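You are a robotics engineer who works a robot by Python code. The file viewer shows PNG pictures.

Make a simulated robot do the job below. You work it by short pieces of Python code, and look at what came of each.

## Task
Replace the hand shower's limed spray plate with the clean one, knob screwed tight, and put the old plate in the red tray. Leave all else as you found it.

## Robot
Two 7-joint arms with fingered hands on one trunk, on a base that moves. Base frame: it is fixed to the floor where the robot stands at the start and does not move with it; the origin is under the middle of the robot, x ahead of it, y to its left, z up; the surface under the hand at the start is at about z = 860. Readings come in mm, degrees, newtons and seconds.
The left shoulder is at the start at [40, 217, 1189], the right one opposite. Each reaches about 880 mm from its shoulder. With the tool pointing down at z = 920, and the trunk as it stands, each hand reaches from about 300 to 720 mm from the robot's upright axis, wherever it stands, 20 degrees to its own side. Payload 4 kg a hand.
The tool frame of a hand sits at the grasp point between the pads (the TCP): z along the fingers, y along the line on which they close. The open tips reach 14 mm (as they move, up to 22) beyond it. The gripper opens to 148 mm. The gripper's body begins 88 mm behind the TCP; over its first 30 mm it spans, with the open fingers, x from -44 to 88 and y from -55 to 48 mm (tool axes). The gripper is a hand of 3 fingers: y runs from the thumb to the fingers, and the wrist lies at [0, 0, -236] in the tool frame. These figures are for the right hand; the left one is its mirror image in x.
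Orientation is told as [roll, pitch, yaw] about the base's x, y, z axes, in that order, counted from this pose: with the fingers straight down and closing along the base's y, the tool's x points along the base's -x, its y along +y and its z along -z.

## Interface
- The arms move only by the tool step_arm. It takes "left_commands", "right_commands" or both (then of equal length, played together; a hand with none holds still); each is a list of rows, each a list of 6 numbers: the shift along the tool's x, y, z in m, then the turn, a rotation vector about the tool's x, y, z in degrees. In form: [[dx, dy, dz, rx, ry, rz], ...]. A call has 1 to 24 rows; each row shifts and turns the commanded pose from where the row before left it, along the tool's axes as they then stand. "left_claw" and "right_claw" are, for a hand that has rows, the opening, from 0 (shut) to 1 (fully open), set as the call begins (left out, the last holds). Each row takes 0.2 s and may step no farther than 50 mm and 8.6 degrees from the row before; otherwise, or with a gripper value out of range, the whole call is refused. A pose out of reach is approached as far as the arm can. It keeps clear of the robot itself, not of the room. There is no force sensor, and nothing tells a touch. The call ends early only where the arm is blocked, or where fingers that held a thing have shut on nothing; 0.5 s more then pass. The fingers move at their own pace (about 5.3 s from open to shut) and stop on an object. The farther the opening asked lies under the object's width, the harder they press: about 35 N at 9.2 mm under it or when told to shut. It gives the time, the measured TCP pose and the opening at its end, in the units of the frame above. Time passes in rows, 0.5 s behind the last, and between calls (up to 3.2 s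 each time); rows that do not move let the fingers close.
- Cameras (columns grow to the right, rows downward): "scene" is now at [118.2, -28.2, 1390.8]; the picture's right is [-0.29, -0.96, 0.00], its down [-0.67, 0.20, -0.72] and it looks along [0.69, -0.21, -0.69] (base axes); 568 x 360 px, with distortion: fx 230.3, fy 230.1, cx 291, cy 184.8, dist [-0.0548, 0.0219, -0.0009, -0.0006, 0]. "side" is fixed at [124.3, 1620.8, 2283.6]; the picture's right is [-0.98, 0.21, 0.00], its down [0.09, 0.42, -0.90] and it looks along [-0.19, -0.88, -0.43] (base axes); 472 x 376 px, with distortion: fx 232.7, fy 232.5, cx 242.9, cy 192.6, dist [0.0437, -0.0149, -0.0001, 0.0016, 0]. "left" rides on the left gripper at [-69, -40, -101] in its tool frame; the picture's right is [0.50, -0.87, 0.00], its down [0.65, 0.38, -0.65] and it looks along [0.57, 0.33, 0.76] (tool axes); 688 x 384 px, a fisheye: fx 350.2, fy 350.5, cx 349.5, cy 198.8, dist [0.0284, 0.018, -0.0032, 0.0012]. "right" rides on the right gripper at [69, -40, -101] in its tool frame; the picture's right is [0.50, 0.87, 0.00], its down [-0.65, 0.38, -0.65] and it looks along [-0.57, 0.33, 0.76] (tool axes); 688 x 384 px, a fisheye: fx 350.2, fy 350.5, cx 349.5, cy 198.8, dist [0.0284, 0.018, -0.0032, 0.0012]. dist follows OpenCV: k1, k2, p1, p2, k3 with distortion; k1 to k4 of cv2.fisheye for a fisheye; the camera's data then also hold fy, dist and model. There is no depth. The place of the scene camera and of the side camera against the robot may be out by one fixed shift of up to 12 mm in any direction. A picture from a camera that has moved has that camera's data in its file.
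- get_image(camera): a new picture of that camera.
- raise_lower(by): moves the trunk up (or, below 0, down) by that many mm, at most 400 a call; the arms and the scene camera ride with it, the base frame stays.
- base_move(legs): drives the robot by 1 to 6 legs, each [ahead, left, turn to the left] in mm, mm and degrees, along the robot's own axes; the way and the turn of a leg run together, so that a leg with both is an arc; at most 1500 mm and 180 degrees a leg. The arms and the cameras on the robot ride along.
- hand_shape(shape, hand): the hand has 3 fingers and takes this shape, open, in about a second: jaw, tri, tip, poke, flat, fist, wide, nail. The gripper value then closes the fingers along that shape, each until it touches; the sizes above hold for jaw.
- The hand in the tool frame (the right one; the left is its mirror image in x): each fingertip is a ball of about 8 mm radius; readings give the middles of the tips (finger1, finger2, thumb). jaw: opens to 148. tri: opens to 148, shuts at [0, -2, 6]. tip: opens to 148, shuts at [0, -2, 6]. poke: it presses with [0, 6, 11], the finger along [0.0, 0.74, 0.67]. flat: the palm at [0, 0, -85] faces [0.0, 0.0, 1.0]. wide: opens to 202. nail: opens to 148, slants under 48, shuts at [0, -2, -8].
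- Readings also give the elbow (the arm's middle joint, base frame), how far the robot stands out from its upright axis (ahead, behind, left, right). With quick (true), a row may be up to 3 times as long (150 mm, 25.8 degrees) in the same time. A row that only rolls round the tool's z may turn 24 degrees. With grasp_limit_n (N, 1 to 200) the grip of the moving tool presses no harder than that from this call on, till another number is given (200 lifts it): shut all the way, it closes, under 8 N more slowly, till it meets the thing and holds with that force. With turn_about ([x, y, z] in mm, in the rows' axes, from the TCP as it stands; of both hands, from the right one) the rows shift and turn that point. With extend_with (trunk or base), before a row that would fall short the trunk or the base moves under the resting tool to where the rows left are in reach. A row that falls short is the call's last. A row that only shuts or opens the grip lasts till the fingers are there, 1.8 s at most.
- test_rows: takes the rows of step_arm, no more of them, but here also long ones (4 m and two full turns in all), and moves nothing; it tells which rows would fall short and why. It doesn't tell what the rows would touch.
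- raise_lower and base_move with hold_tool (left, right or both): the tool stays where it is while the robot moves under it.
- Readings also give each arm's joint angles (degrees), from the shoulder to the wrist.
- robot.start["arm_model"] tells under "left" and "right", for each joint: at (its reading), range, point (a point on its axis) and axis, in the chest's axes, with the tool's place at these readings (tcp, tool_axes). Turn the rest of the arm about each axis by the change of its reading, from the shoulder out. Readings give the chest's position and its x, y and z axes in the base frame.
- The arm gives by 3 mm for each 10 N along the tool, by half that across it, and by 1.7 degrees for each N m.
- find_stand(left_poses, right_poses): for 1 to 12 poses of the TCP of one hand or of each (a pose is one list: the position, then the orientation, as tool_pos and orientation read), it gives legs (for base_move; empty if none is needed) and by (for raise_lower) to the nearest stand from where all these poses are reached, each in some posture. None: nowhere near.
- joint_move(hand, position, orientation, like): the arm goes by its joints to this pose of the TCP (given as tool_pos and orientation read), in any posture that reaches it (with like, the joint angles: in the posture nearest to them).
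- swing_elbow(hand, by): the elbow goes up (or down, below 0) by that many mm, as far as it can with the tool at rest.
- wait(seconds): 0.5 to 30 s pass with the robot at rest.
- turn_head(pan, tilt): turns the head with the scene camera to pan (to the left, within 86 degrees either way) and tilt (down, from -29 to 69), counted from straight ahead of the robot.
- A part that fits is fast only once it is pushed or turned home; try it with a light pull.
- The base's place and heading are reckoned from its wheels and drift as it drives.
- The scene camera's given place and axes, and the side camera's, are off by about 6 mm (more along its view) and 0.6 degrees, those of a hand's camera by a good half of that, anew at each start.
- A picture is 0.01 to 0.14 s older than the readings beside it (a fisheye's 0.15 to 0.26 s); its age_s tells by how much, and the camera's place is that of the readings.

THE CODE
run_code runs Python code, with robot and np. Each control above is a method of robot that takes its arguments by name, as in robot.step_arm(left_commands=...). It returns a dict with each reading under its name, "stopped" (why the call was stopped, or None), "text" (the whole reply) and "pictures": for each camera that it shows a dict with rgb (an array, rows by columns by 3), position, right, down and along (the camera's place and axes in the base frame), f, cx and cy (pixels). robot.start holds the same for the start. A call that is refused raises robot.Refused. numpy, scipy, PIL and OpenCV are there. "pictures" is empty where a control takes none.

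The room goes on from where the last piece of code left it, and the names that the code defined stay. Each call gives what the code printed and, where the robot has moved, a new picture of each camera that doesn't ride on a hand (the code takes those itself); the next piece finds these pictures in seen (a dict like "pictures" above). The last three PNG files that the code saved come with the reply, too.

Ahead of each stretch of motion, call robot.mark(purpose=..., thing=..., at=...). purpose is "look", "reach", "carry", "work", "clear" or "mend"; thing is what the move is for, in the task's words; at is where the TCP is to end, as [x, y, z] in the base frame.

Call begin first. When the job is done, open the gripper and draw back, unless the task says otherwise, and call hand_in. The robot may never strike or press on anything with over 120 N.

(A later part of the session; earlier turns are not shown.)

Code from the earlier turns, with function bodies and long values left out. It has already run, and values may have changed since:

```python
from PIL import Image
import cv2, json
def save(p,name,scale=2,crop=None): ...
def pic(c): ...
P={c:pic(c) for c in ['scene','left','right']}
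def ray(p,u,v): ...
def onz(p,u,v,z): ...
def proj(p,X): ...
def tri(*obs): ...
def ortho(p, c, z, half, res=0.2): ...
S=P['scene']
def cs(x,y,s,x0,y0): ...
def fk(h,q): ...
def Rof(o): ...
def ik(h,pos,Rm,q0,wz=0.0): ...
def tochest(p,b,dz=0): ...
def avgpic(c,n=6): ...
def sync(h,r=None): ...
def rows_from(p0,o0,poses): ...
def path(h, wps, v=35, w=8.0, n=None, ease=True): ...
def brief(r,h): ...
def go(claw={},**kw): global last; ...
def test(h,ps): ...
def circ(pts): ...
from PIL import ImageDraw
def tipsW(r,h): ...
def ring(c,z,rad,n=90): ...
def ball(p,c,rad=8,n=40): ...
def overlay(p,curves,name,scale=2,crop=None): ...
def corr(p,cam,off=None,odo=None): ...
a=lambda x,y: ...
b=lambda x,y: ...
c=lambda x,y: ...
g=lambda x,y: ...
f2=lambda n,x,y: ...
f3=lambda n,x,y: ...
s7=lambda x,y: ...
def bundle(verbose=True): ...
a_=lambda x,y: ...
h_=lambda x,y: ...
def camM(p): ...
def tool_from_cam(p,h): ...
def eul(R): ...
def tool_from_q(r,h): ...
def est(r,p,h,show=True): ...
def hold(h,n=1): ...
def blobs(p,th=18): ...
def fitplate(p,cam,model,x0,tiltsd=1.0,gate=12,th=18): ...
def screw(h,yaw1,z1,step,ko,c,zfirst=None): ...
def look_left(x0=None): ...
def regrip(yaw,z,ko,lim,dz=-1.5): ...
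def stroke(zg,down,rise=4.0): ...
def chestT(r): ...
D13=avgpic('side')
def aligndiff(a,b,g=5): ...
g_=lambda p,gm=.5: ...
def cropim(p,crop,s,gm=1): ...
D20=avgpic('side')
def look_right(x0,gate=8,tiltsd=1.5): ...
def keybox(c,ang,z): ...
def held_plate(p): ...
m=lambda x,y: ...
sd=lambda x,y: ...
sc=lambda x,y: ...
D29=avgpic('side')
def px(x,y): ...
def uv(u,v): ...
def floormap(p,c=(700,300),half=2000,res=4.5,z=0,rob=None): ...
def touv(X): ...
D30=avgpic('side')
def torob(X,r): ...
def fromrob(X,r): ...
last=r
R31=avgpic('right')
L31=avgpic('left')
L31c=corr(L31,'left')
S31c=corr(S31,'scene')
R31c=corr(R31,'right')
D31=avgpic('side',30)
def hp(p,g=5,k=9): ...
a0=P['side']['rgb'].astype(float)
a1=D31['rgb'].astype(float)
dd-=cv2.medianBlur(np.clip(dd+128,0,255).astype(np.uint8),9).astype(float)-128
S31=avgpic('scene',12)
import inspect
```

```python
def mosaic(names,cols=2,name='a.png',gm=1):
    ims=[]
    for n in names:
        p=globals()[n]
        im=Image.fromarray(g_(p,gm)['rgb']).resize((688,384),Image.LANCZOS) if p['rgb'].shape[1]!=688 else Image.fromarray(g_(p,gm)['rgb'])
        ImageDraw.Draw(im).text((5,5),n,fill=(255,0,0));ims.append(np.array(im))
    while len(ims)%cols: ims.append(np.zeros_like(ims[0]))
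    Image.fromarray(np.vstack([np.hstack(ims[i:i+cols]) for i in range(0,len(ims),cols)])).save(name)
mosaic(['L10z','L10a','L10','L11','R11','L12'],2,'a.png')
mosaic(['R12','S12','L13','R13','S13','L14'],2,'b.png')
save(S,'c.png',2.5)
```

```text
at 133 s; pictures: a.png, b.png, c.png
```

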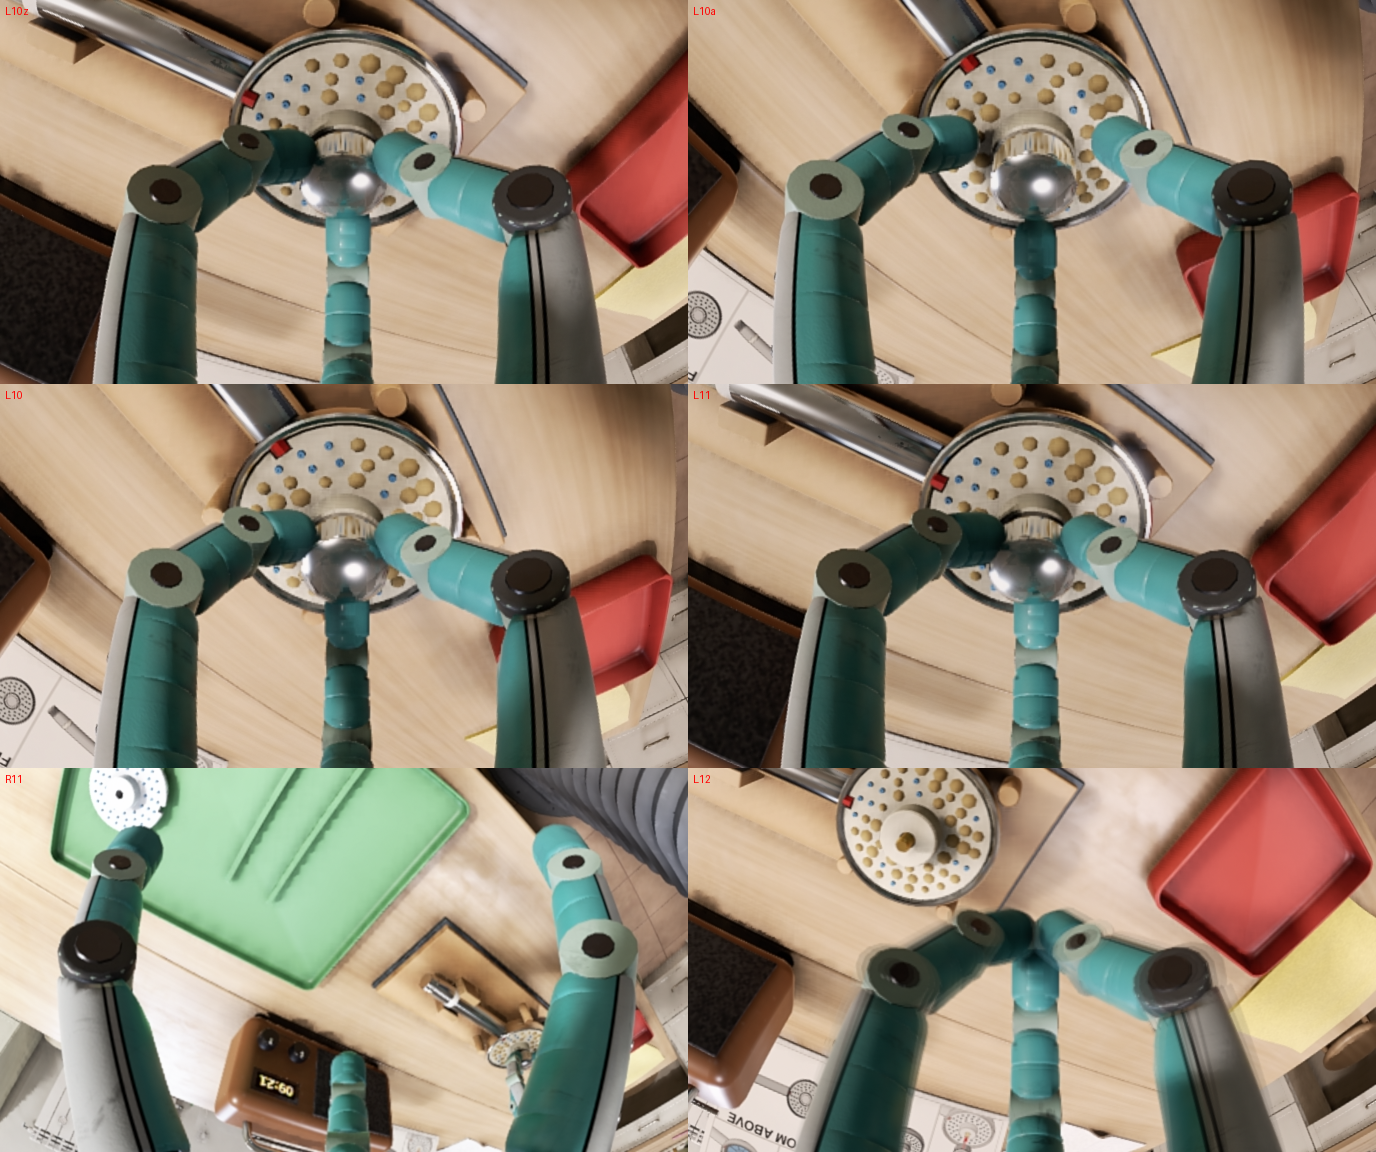

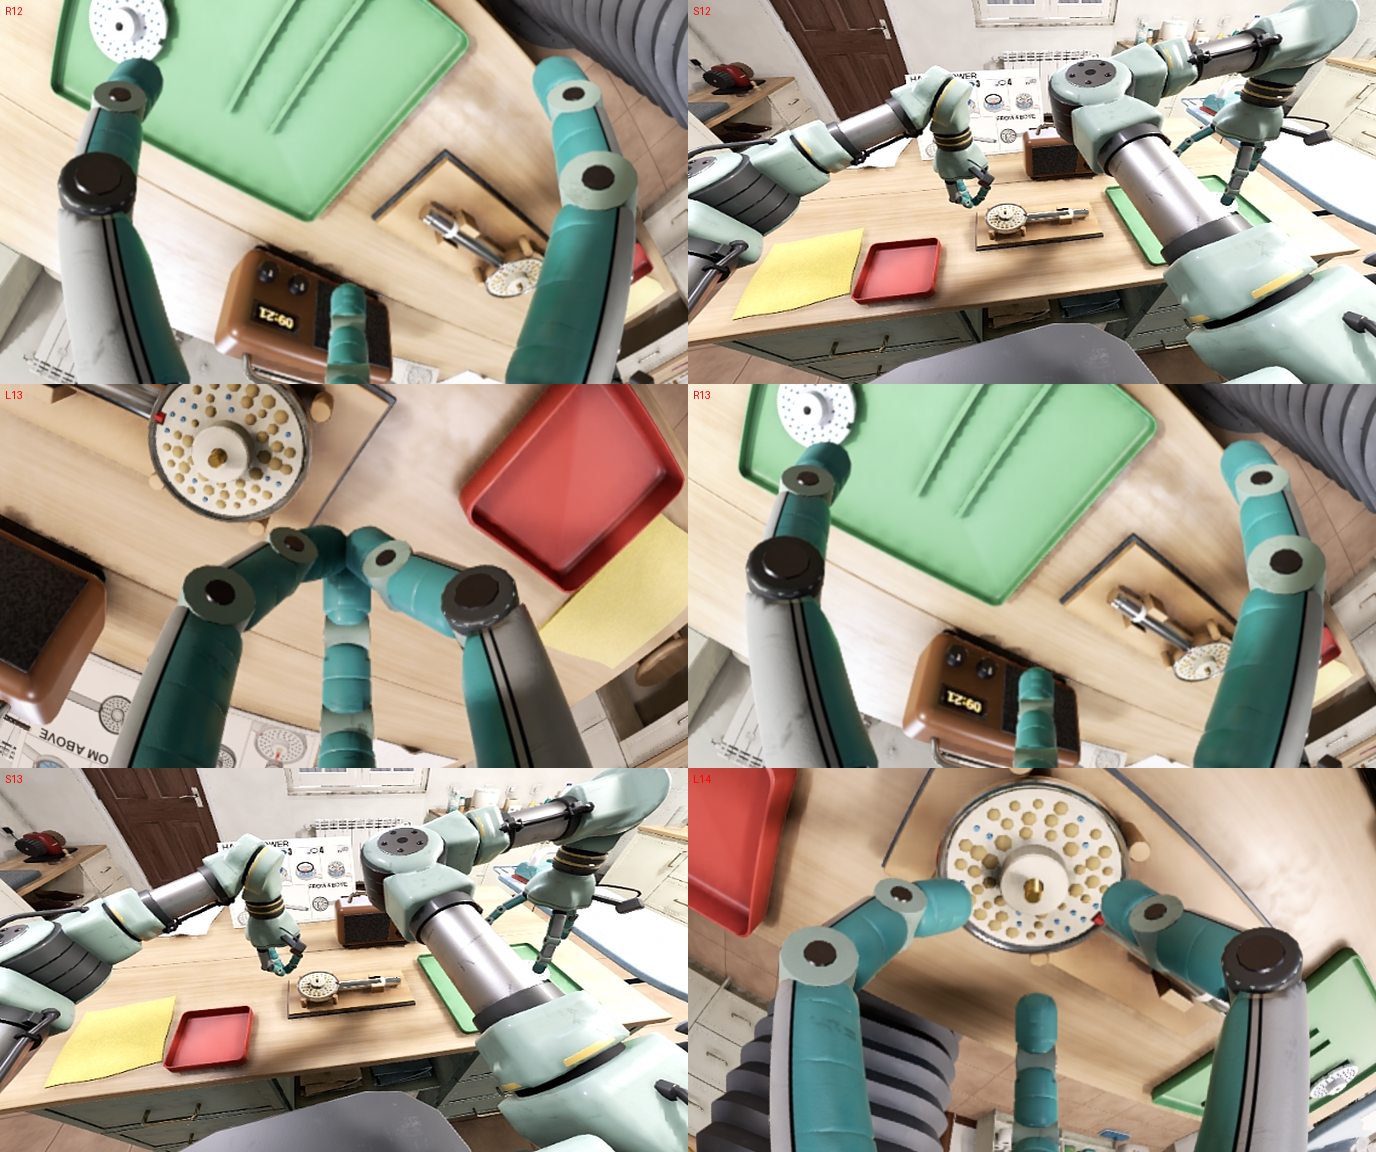

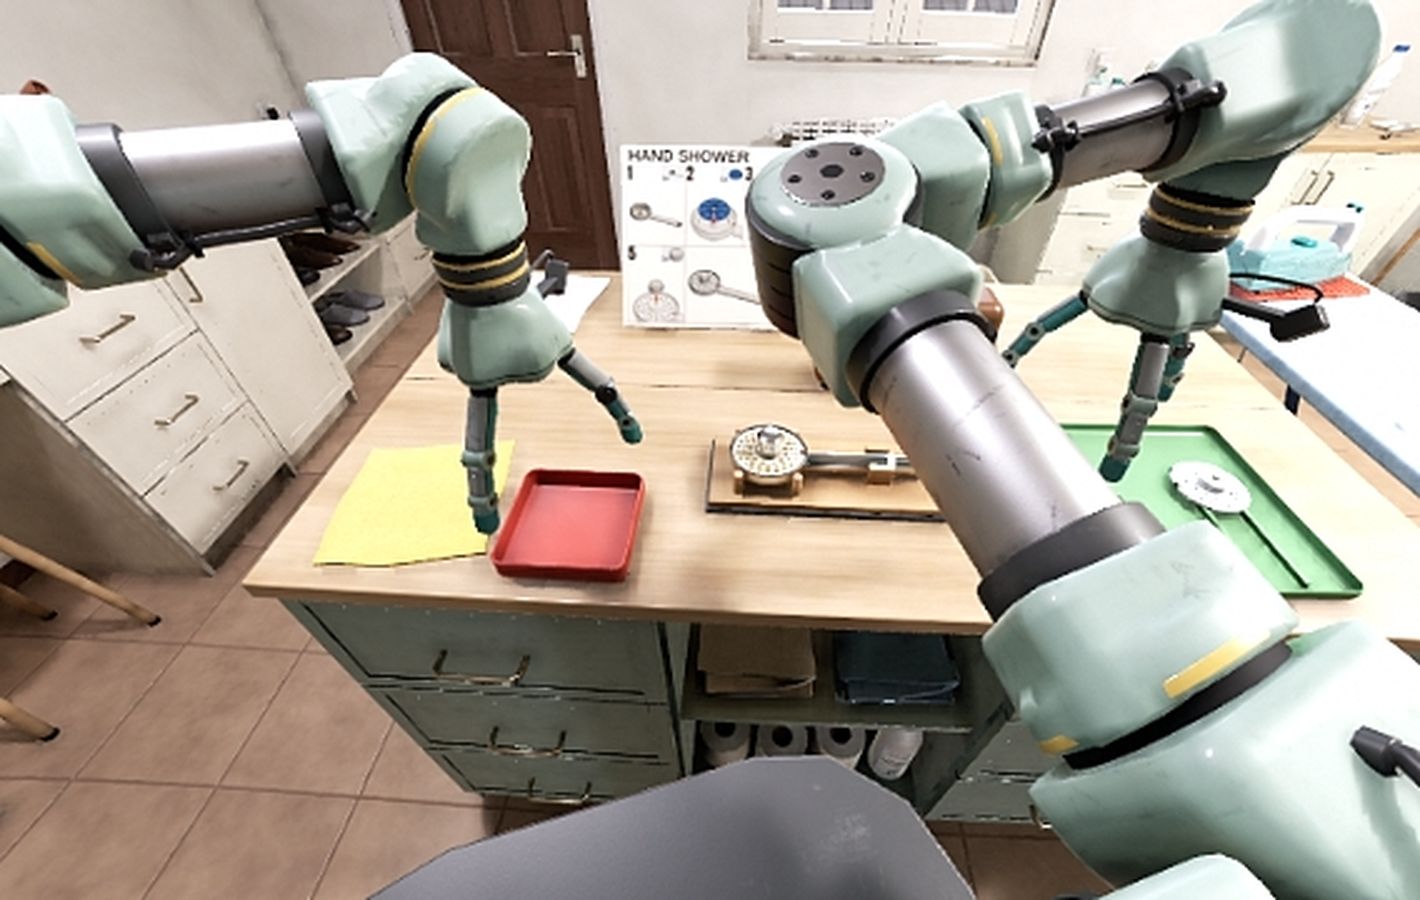

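```python
robot.mark(purpose='mend',thing='knob',at=[1365.9,110.3,1039.1])
last=robot.turn_head(pan=50,tilt=40)
S32=avgpic('scene',6);save(S32,'a.png',2.5)
save(L31,'b.png',2);save(R31,'c.png',2)
print(last['time'])
```

```text
135.0
at 135 s; pictures: scene, side, a.png, b.png, c.png
```

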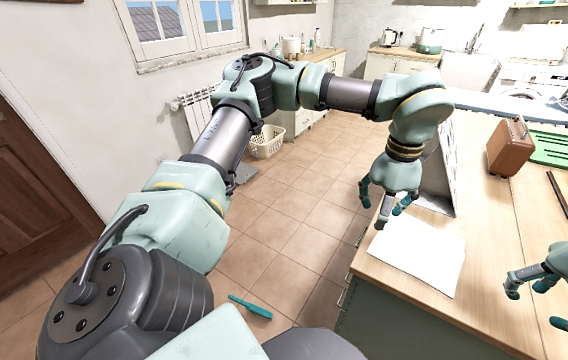

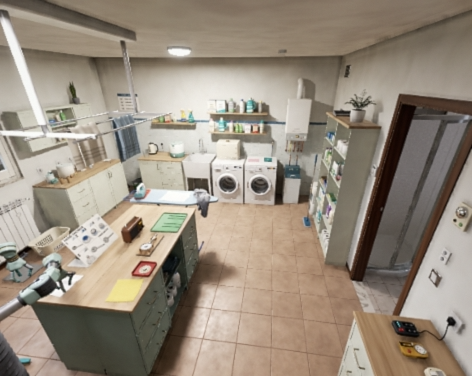

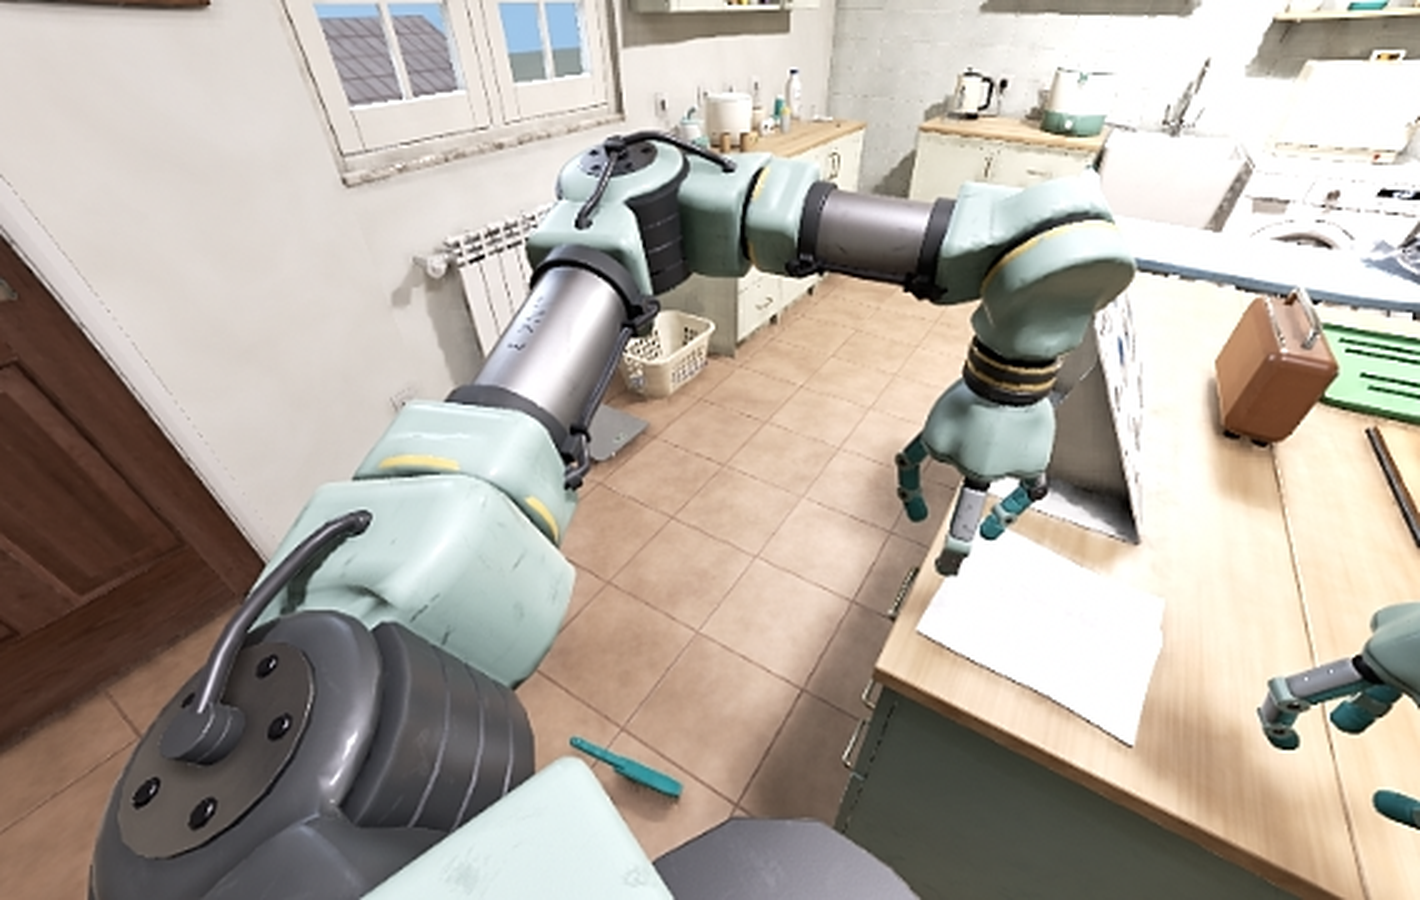

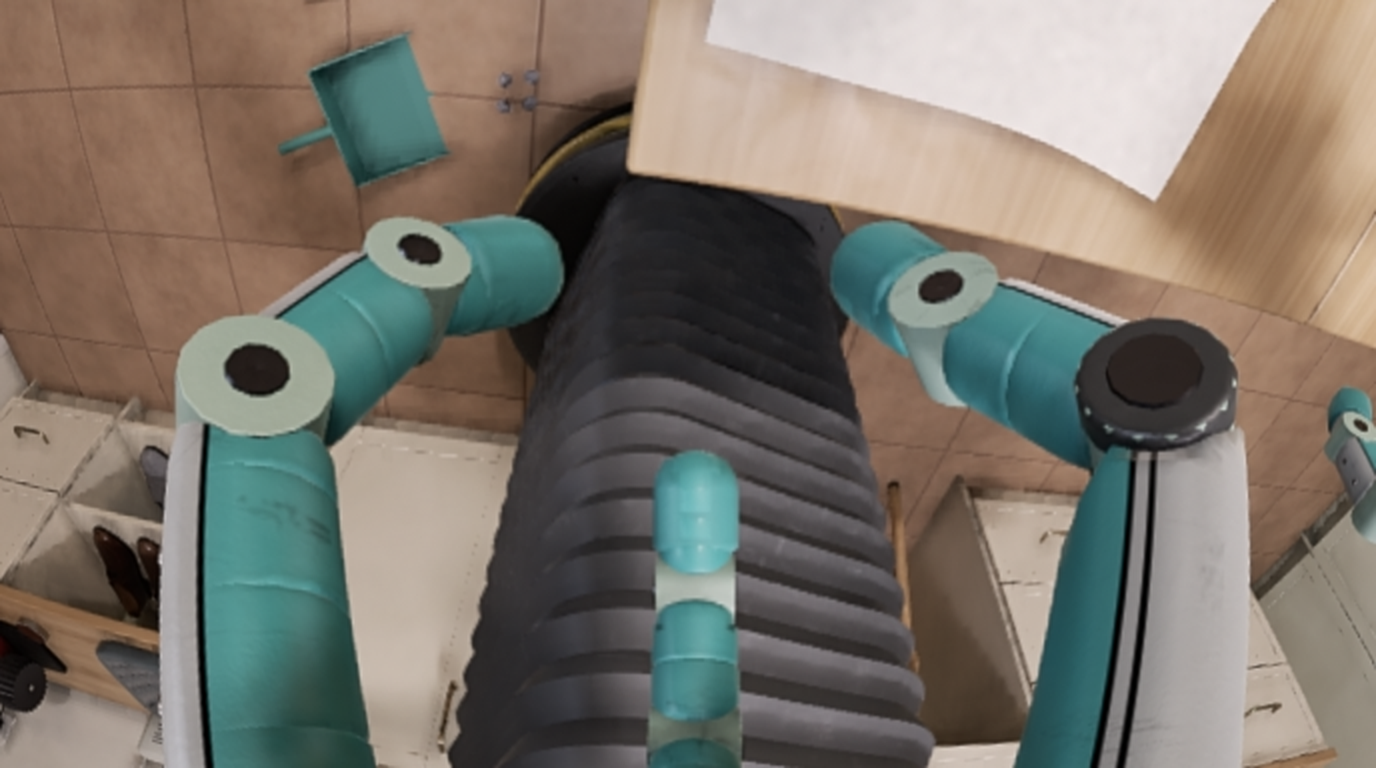

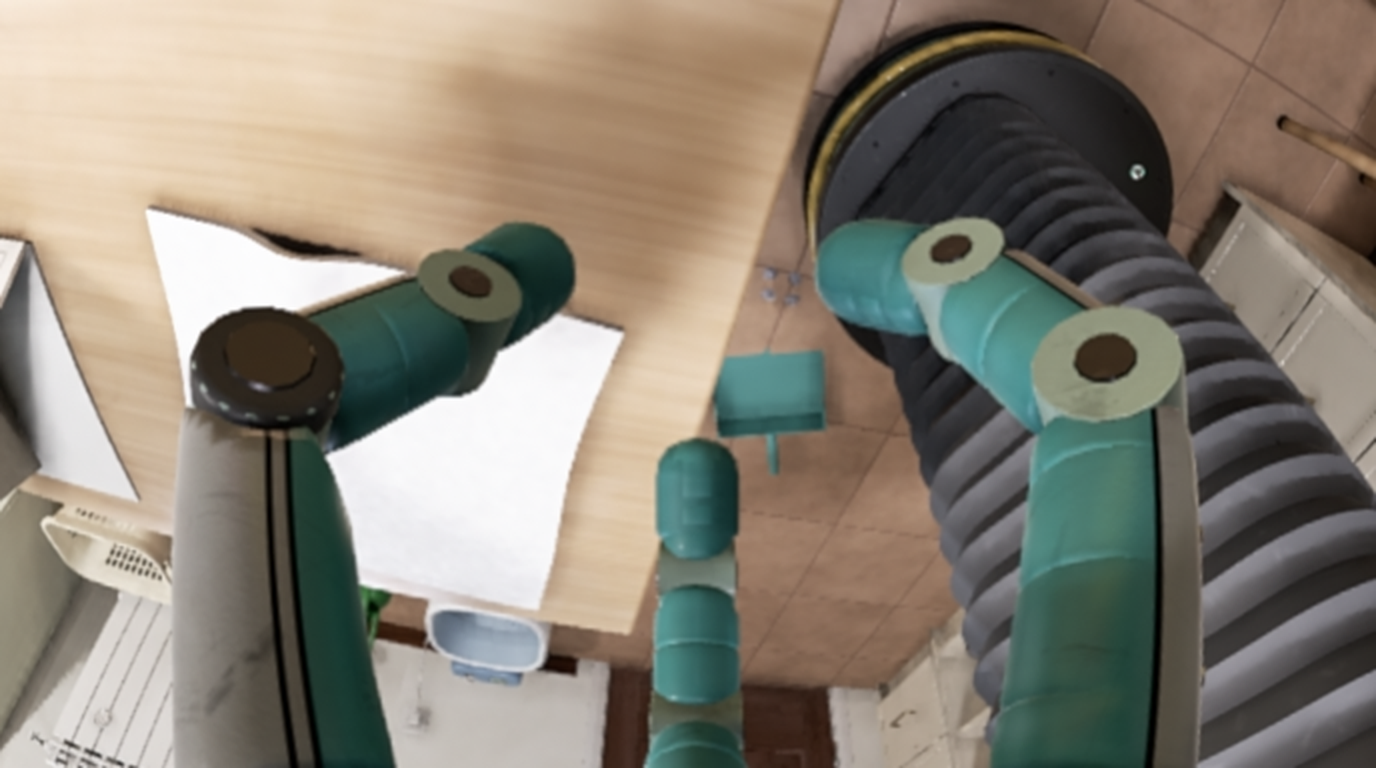

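```python
A=cropim(S32,(225,150,275,195),14)
B=cropim(R31,(545,65,595,110),14,0.7)
Image.fromarray(np.hstack([A,B])).save('a.png')
rows_=[]
for n,p in (('start',P['side']),('D13',D13),('D20',D20),('D29',D29),('D30',D30),('D31',D31)):
    im=Image.fromarray(cropim(p,(0,245,60,295),8,0.8));ImageDraw.Draw(im).text((4,4),n,fill=(255,0,0));rows_.append(np.array(im))
Image.fromarray(np.vstack([np.hstack(rows_[:3]),np.hstack(rows_[3:])])).save('b.png')
Image.fromarray(cropim(S32,(200,100,400,330),6,1.2)).save('c.png')
X=onz(corr(S32,'scene'),246.8,175.2,10);print(X,touv(X))
```

```text
[ 2299.8  -1182.69    10.  ] [2565.05 -333.28   10.  ]
at 135 s; pictures: a.png, b.png, c.png
```

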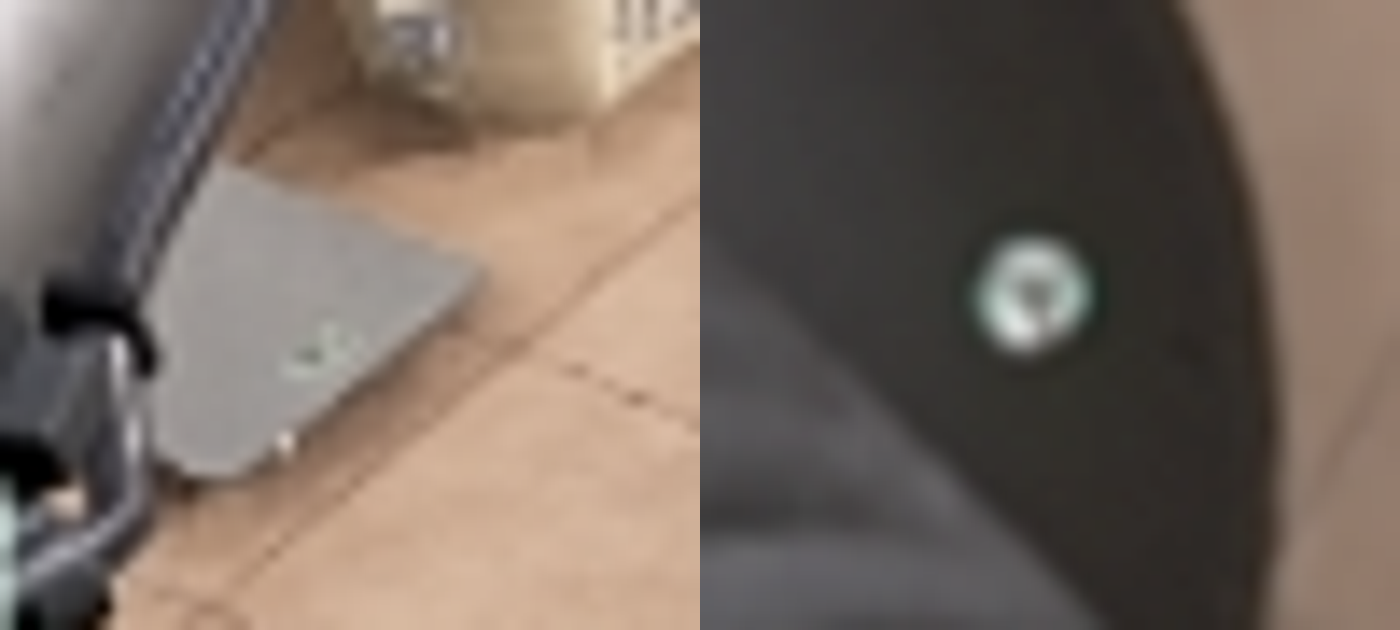

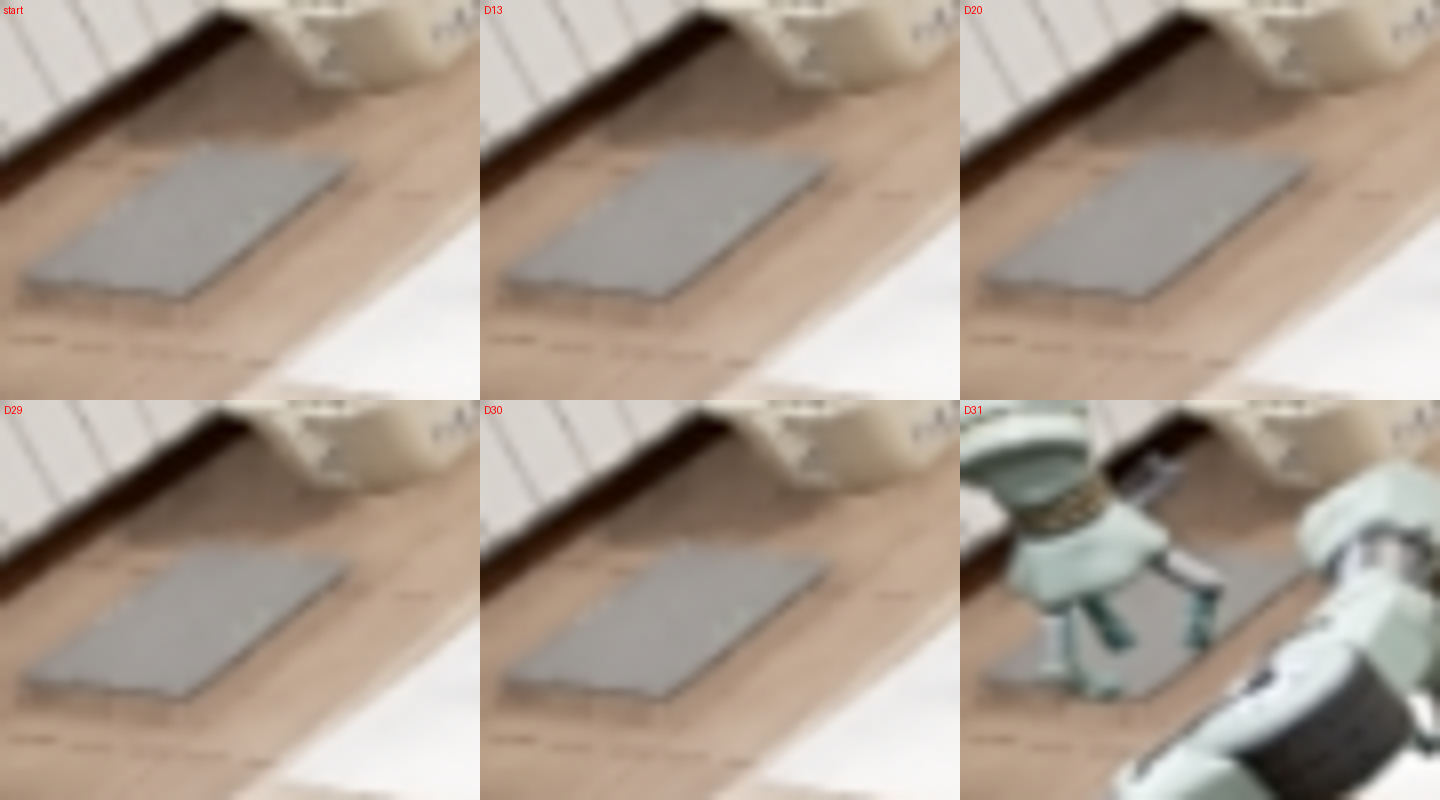

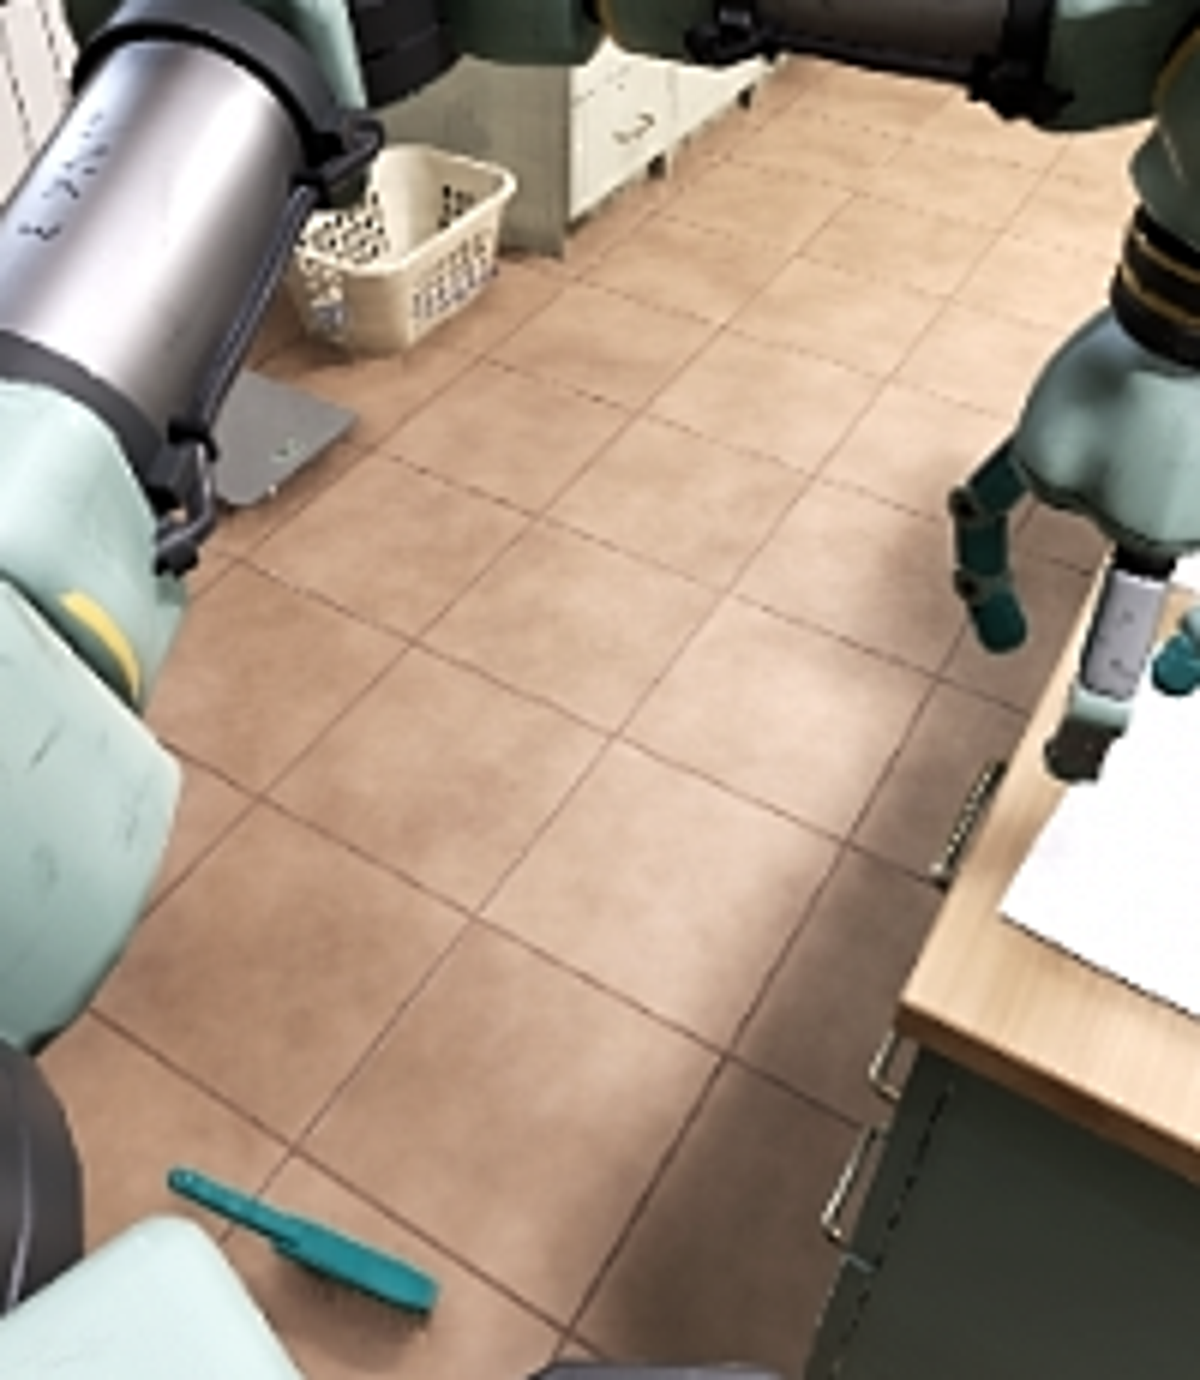

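```python
r31={'robot x, y, heading':[1490.4,604.7,-127.6]}
X=onz(R31c,568.3,85.6,245);Xr=torob(X,r31);print(X,Xr,np.linalg.norm(X-R31c['position']))
a=onz(R31c,564.4,85.6,245);b=onz(R31c,572.3,85.6,245);print('width',np.linalg.norm(a-b))
a=onz(R31c,568.3,81.5,245);b=onz(R31c,568.3,89.8,245);print('width',np.linalg.norm(a-b))
out=[]
for n,p,b in (('start',P['side'],[0,0,0]),('D13',D13,[87.7,-39.6,-12.1]),('D20',D20,[87.7,-39.6,-12.1]),('D29',D29,[87.7,-39.6,-12.1])):
    q=proj(p,fromrob(Xr,{'robot x, y, heading':b})[None])[0];print(n,q)
    c=(int(q[0])-20,int(q[1])-20,int(q[0])+20,int(q[1])+20)
    im=Image.fromarray(cropim(p,c,9,0.6));ImageDraw.Draw(im).text((4,4),n,fill=(255,0,0));out.append(np.array(im))
Image.fromarray(np.hstack(out)).save('a.png')
save(P['side'],'b.png',3);save(D30,'c.png',3)
```

```text
[1382.2   802.38  245.  ] [ -90.6  -206.34  245.  ] 1082.9213614403702
width 26.809052308096216
width 26.368577127657517
start [226.37 289.36]
D13 [221.89 288.93]
D20 [221.89 288.93]
D29 [221.89 288.93]
at 135 s; pictures: a.png, b.png, c.png
```

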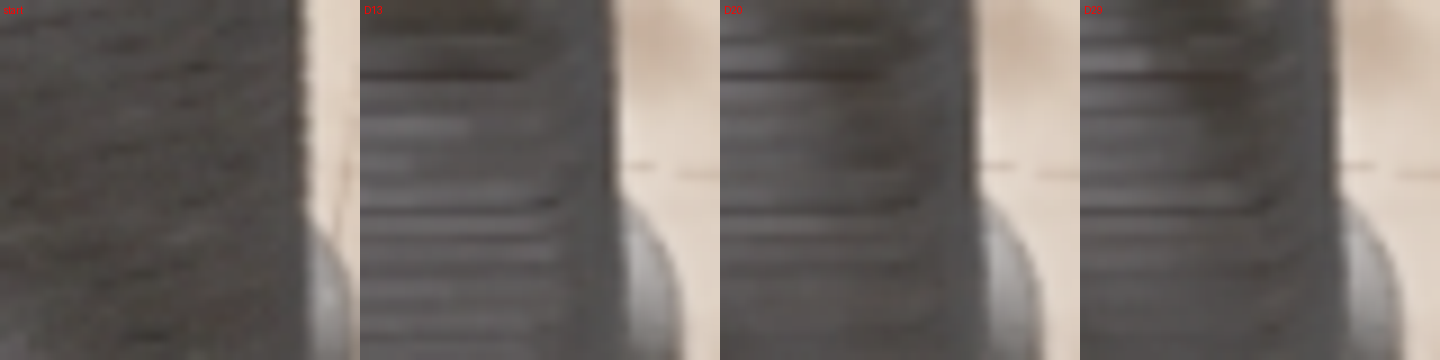

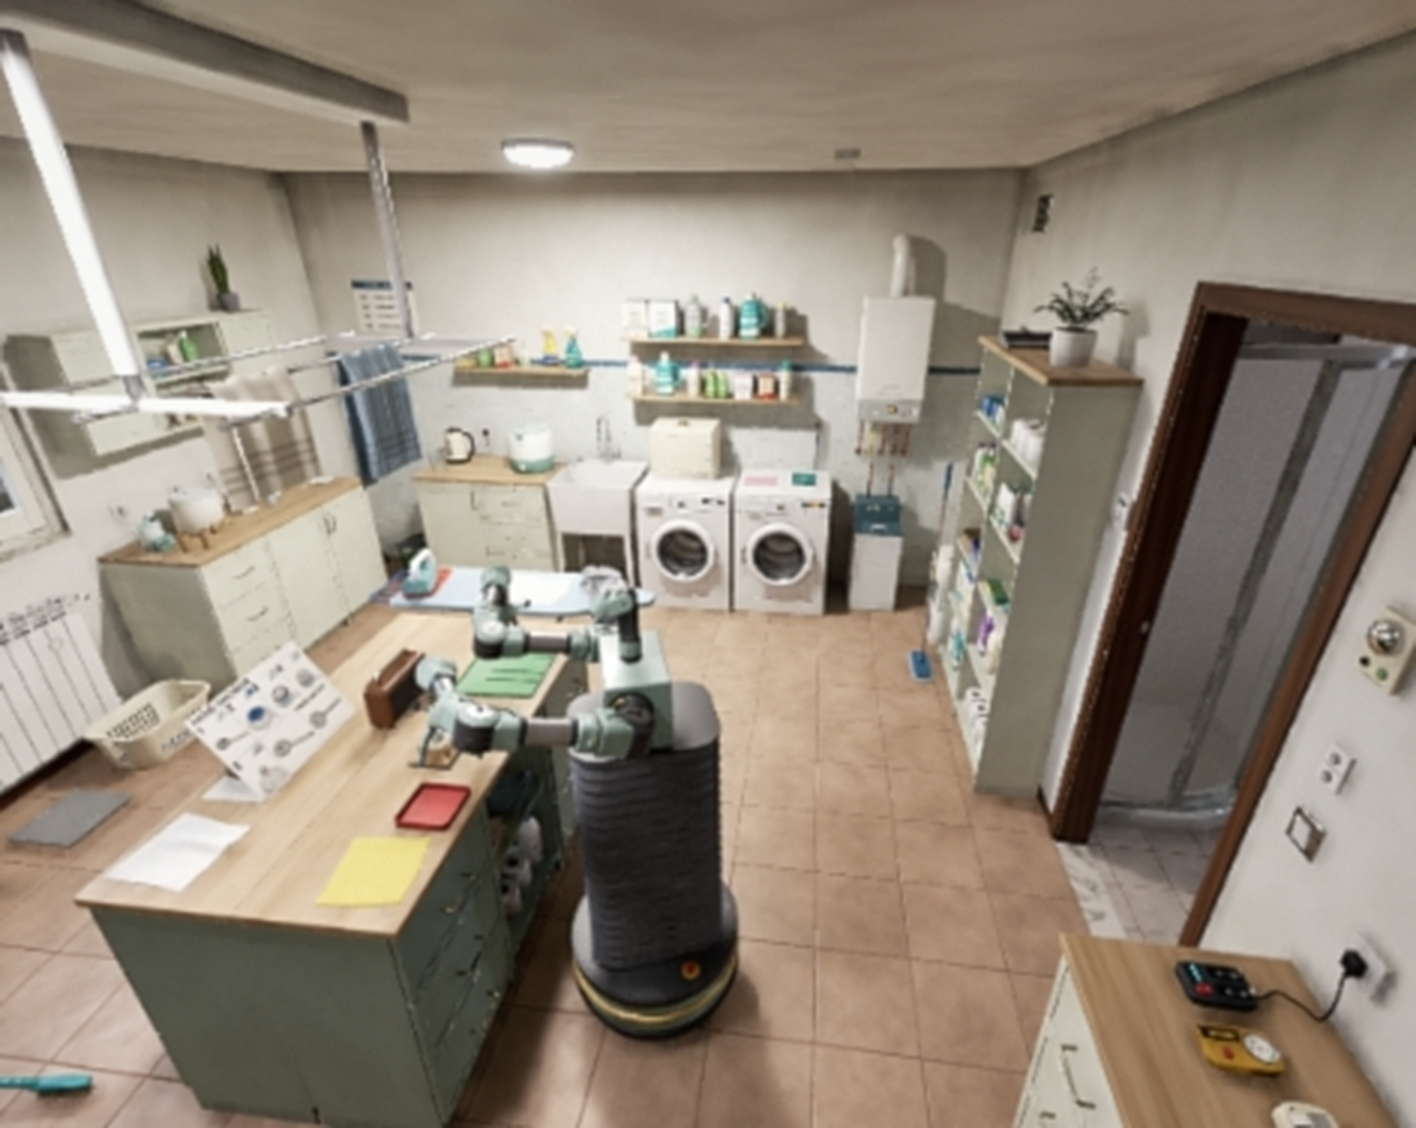

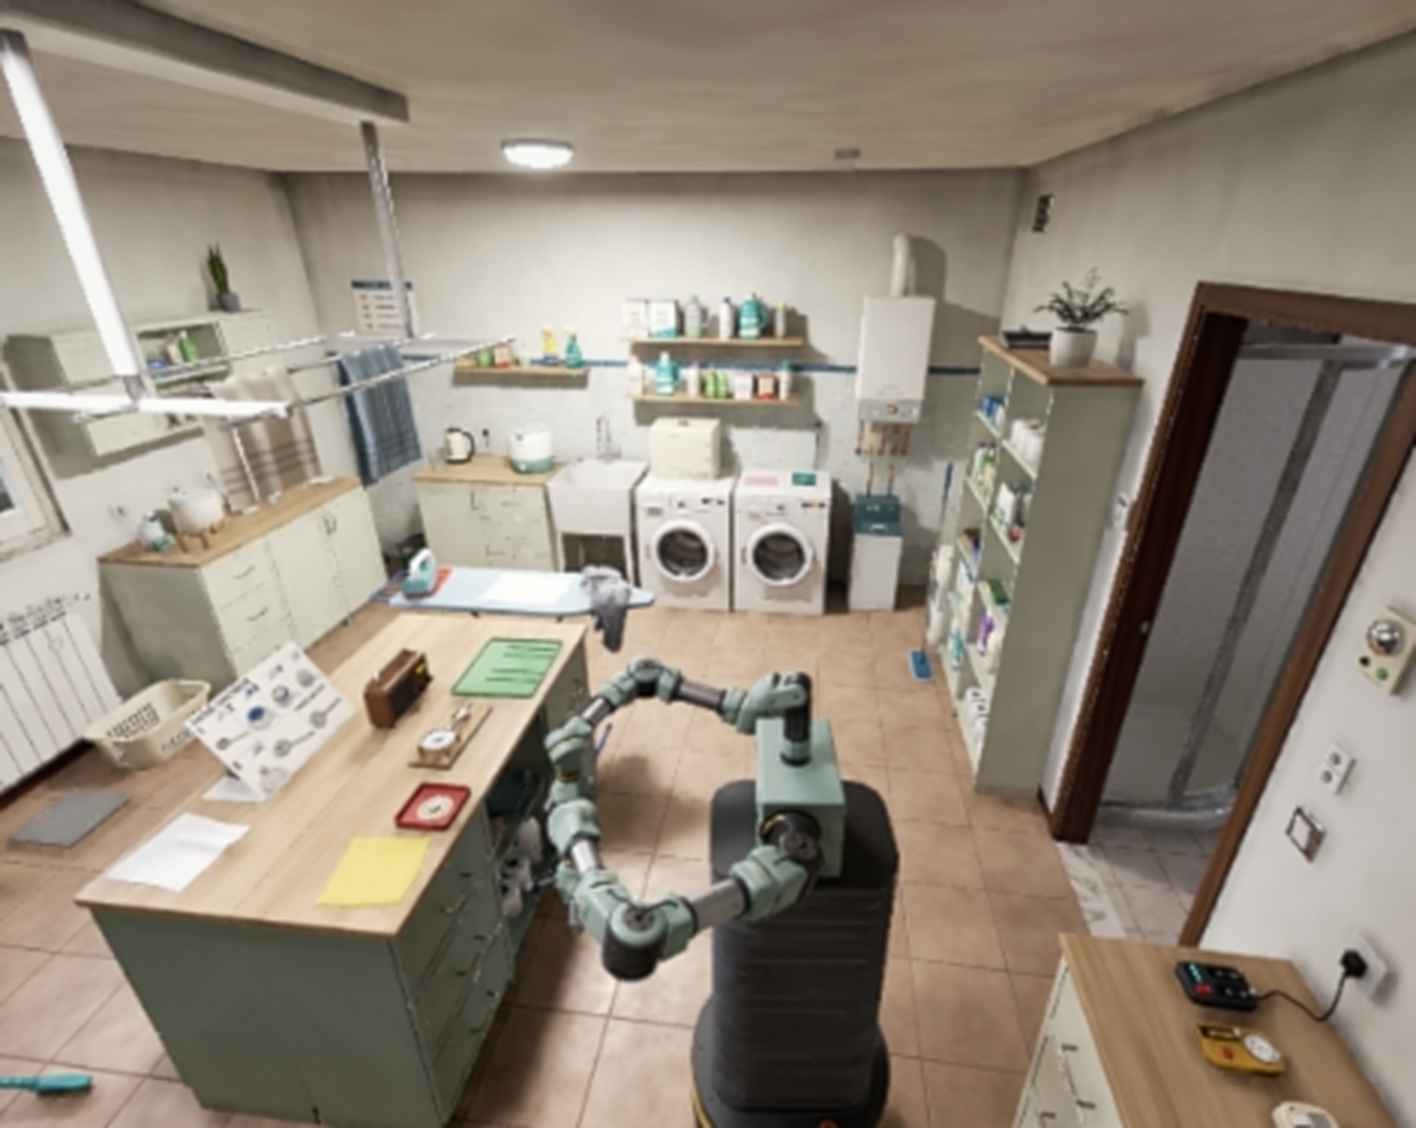

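```python
E=onz(P['side'],689.5/3-0.5,969/3-0.5,255);print('estop',E)
HOMEr={'robot x, y, heading':[87.7,-39.6,-12.1]}
out=[]
for n in ['R0','L0','R1','L1','R2','R11','R13','R14','R15','R16','R17','R18','R19','R20','R21','R22','R23','R24','R29','R30','L30']:
    p=globals()[n]
    b={'robot x, y, heading':[0,0,0]} if n in('R0','L0') else HOMEr
    Xw=fromrob(Xr,b);q=proj(p,Xw[None])[0];print(n,q,p['position'])
    if 0<q[0]<688 and 0<q[1]<384:
        c=(int(q[0])-40,int(q[1])-40,int(q[0])+40,int(q[1])+40)
        im=Image.fromarray(cropim(p,c,4,0.6));ImageDraw.Draw(im).text((4,4),n,fill=(255,0,0));out.append(np.array(im))
while len(out)%4: out.append(out[0]*0)
Image.fromarray(np.vstack([np.hstack(out[i:i+4]) for i in range(0,len(out),4)])).save('a.png')
mosaic(['R30','L30','S30','R0'],2,'b.png',0.7)
```

```text
estop [-59.89 181.3  255.  ]
R0 [ 535.06 -119.68] [ 329.3 -495.3 1193.4]
L0 [507.85 123.37] [ 575.4  -19.  1164.9]
R1 [ 535.6 -118.5] [ 304.4 -594.3 1193.7]
L1 [506.49 123.19] [ 644.9 -181.6 1166.2]
R2 [ 535.47 -119.29] [ 305.4 -594.3 1193. ]
R11 [ 535.53 -119.3 ] [ 305.5 -594.5 1192.9]
R13 [ 535.52 -119.26] [ 305.4 -594.3 1193. ]
R14 [ 535.52 -119.28] [ 305.4 -594.4 1192.9]
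R15 [ 535.5  -119.24] [ 305.5 -594.3 1193. ]
R16 [ 535.5  -119.29] [ 305.3 -594.4 1193. ]
R17 [ 535.53 -119.27] [ 305.3 -594.4 1192.9]
R18 [ 534.88 -119.01] [ 304.8 -593.  1193.1]
R19 [ 534.85 -119.03] [ 305.1 -592.8 1193.1]
R20 [ 258.39 -315.08] [ 383.2 -708.2 1100.1]
R21 [ 216.84 -326.51] [ 390.4 -706.5  997.6]
R22 [ 215.62 -328.26] [ 390.7 -708.8  993.5]
R23 [ 219.34 -321.01] [ 391.1 -708.3 1017. ]
R24 [569.4   85.45] [ 634.3 -311.6 1075.9]
R29 [568.86  85.45] [ 631.8 -315.5 1085.1]
R30 [ 540.19 -182.02] [ 221.5  217.6 1086.1]
L30 [571.4  135.39] [ 250.8  615.3 1140.9]
at 135 s; pictures: a.png, b.png
```

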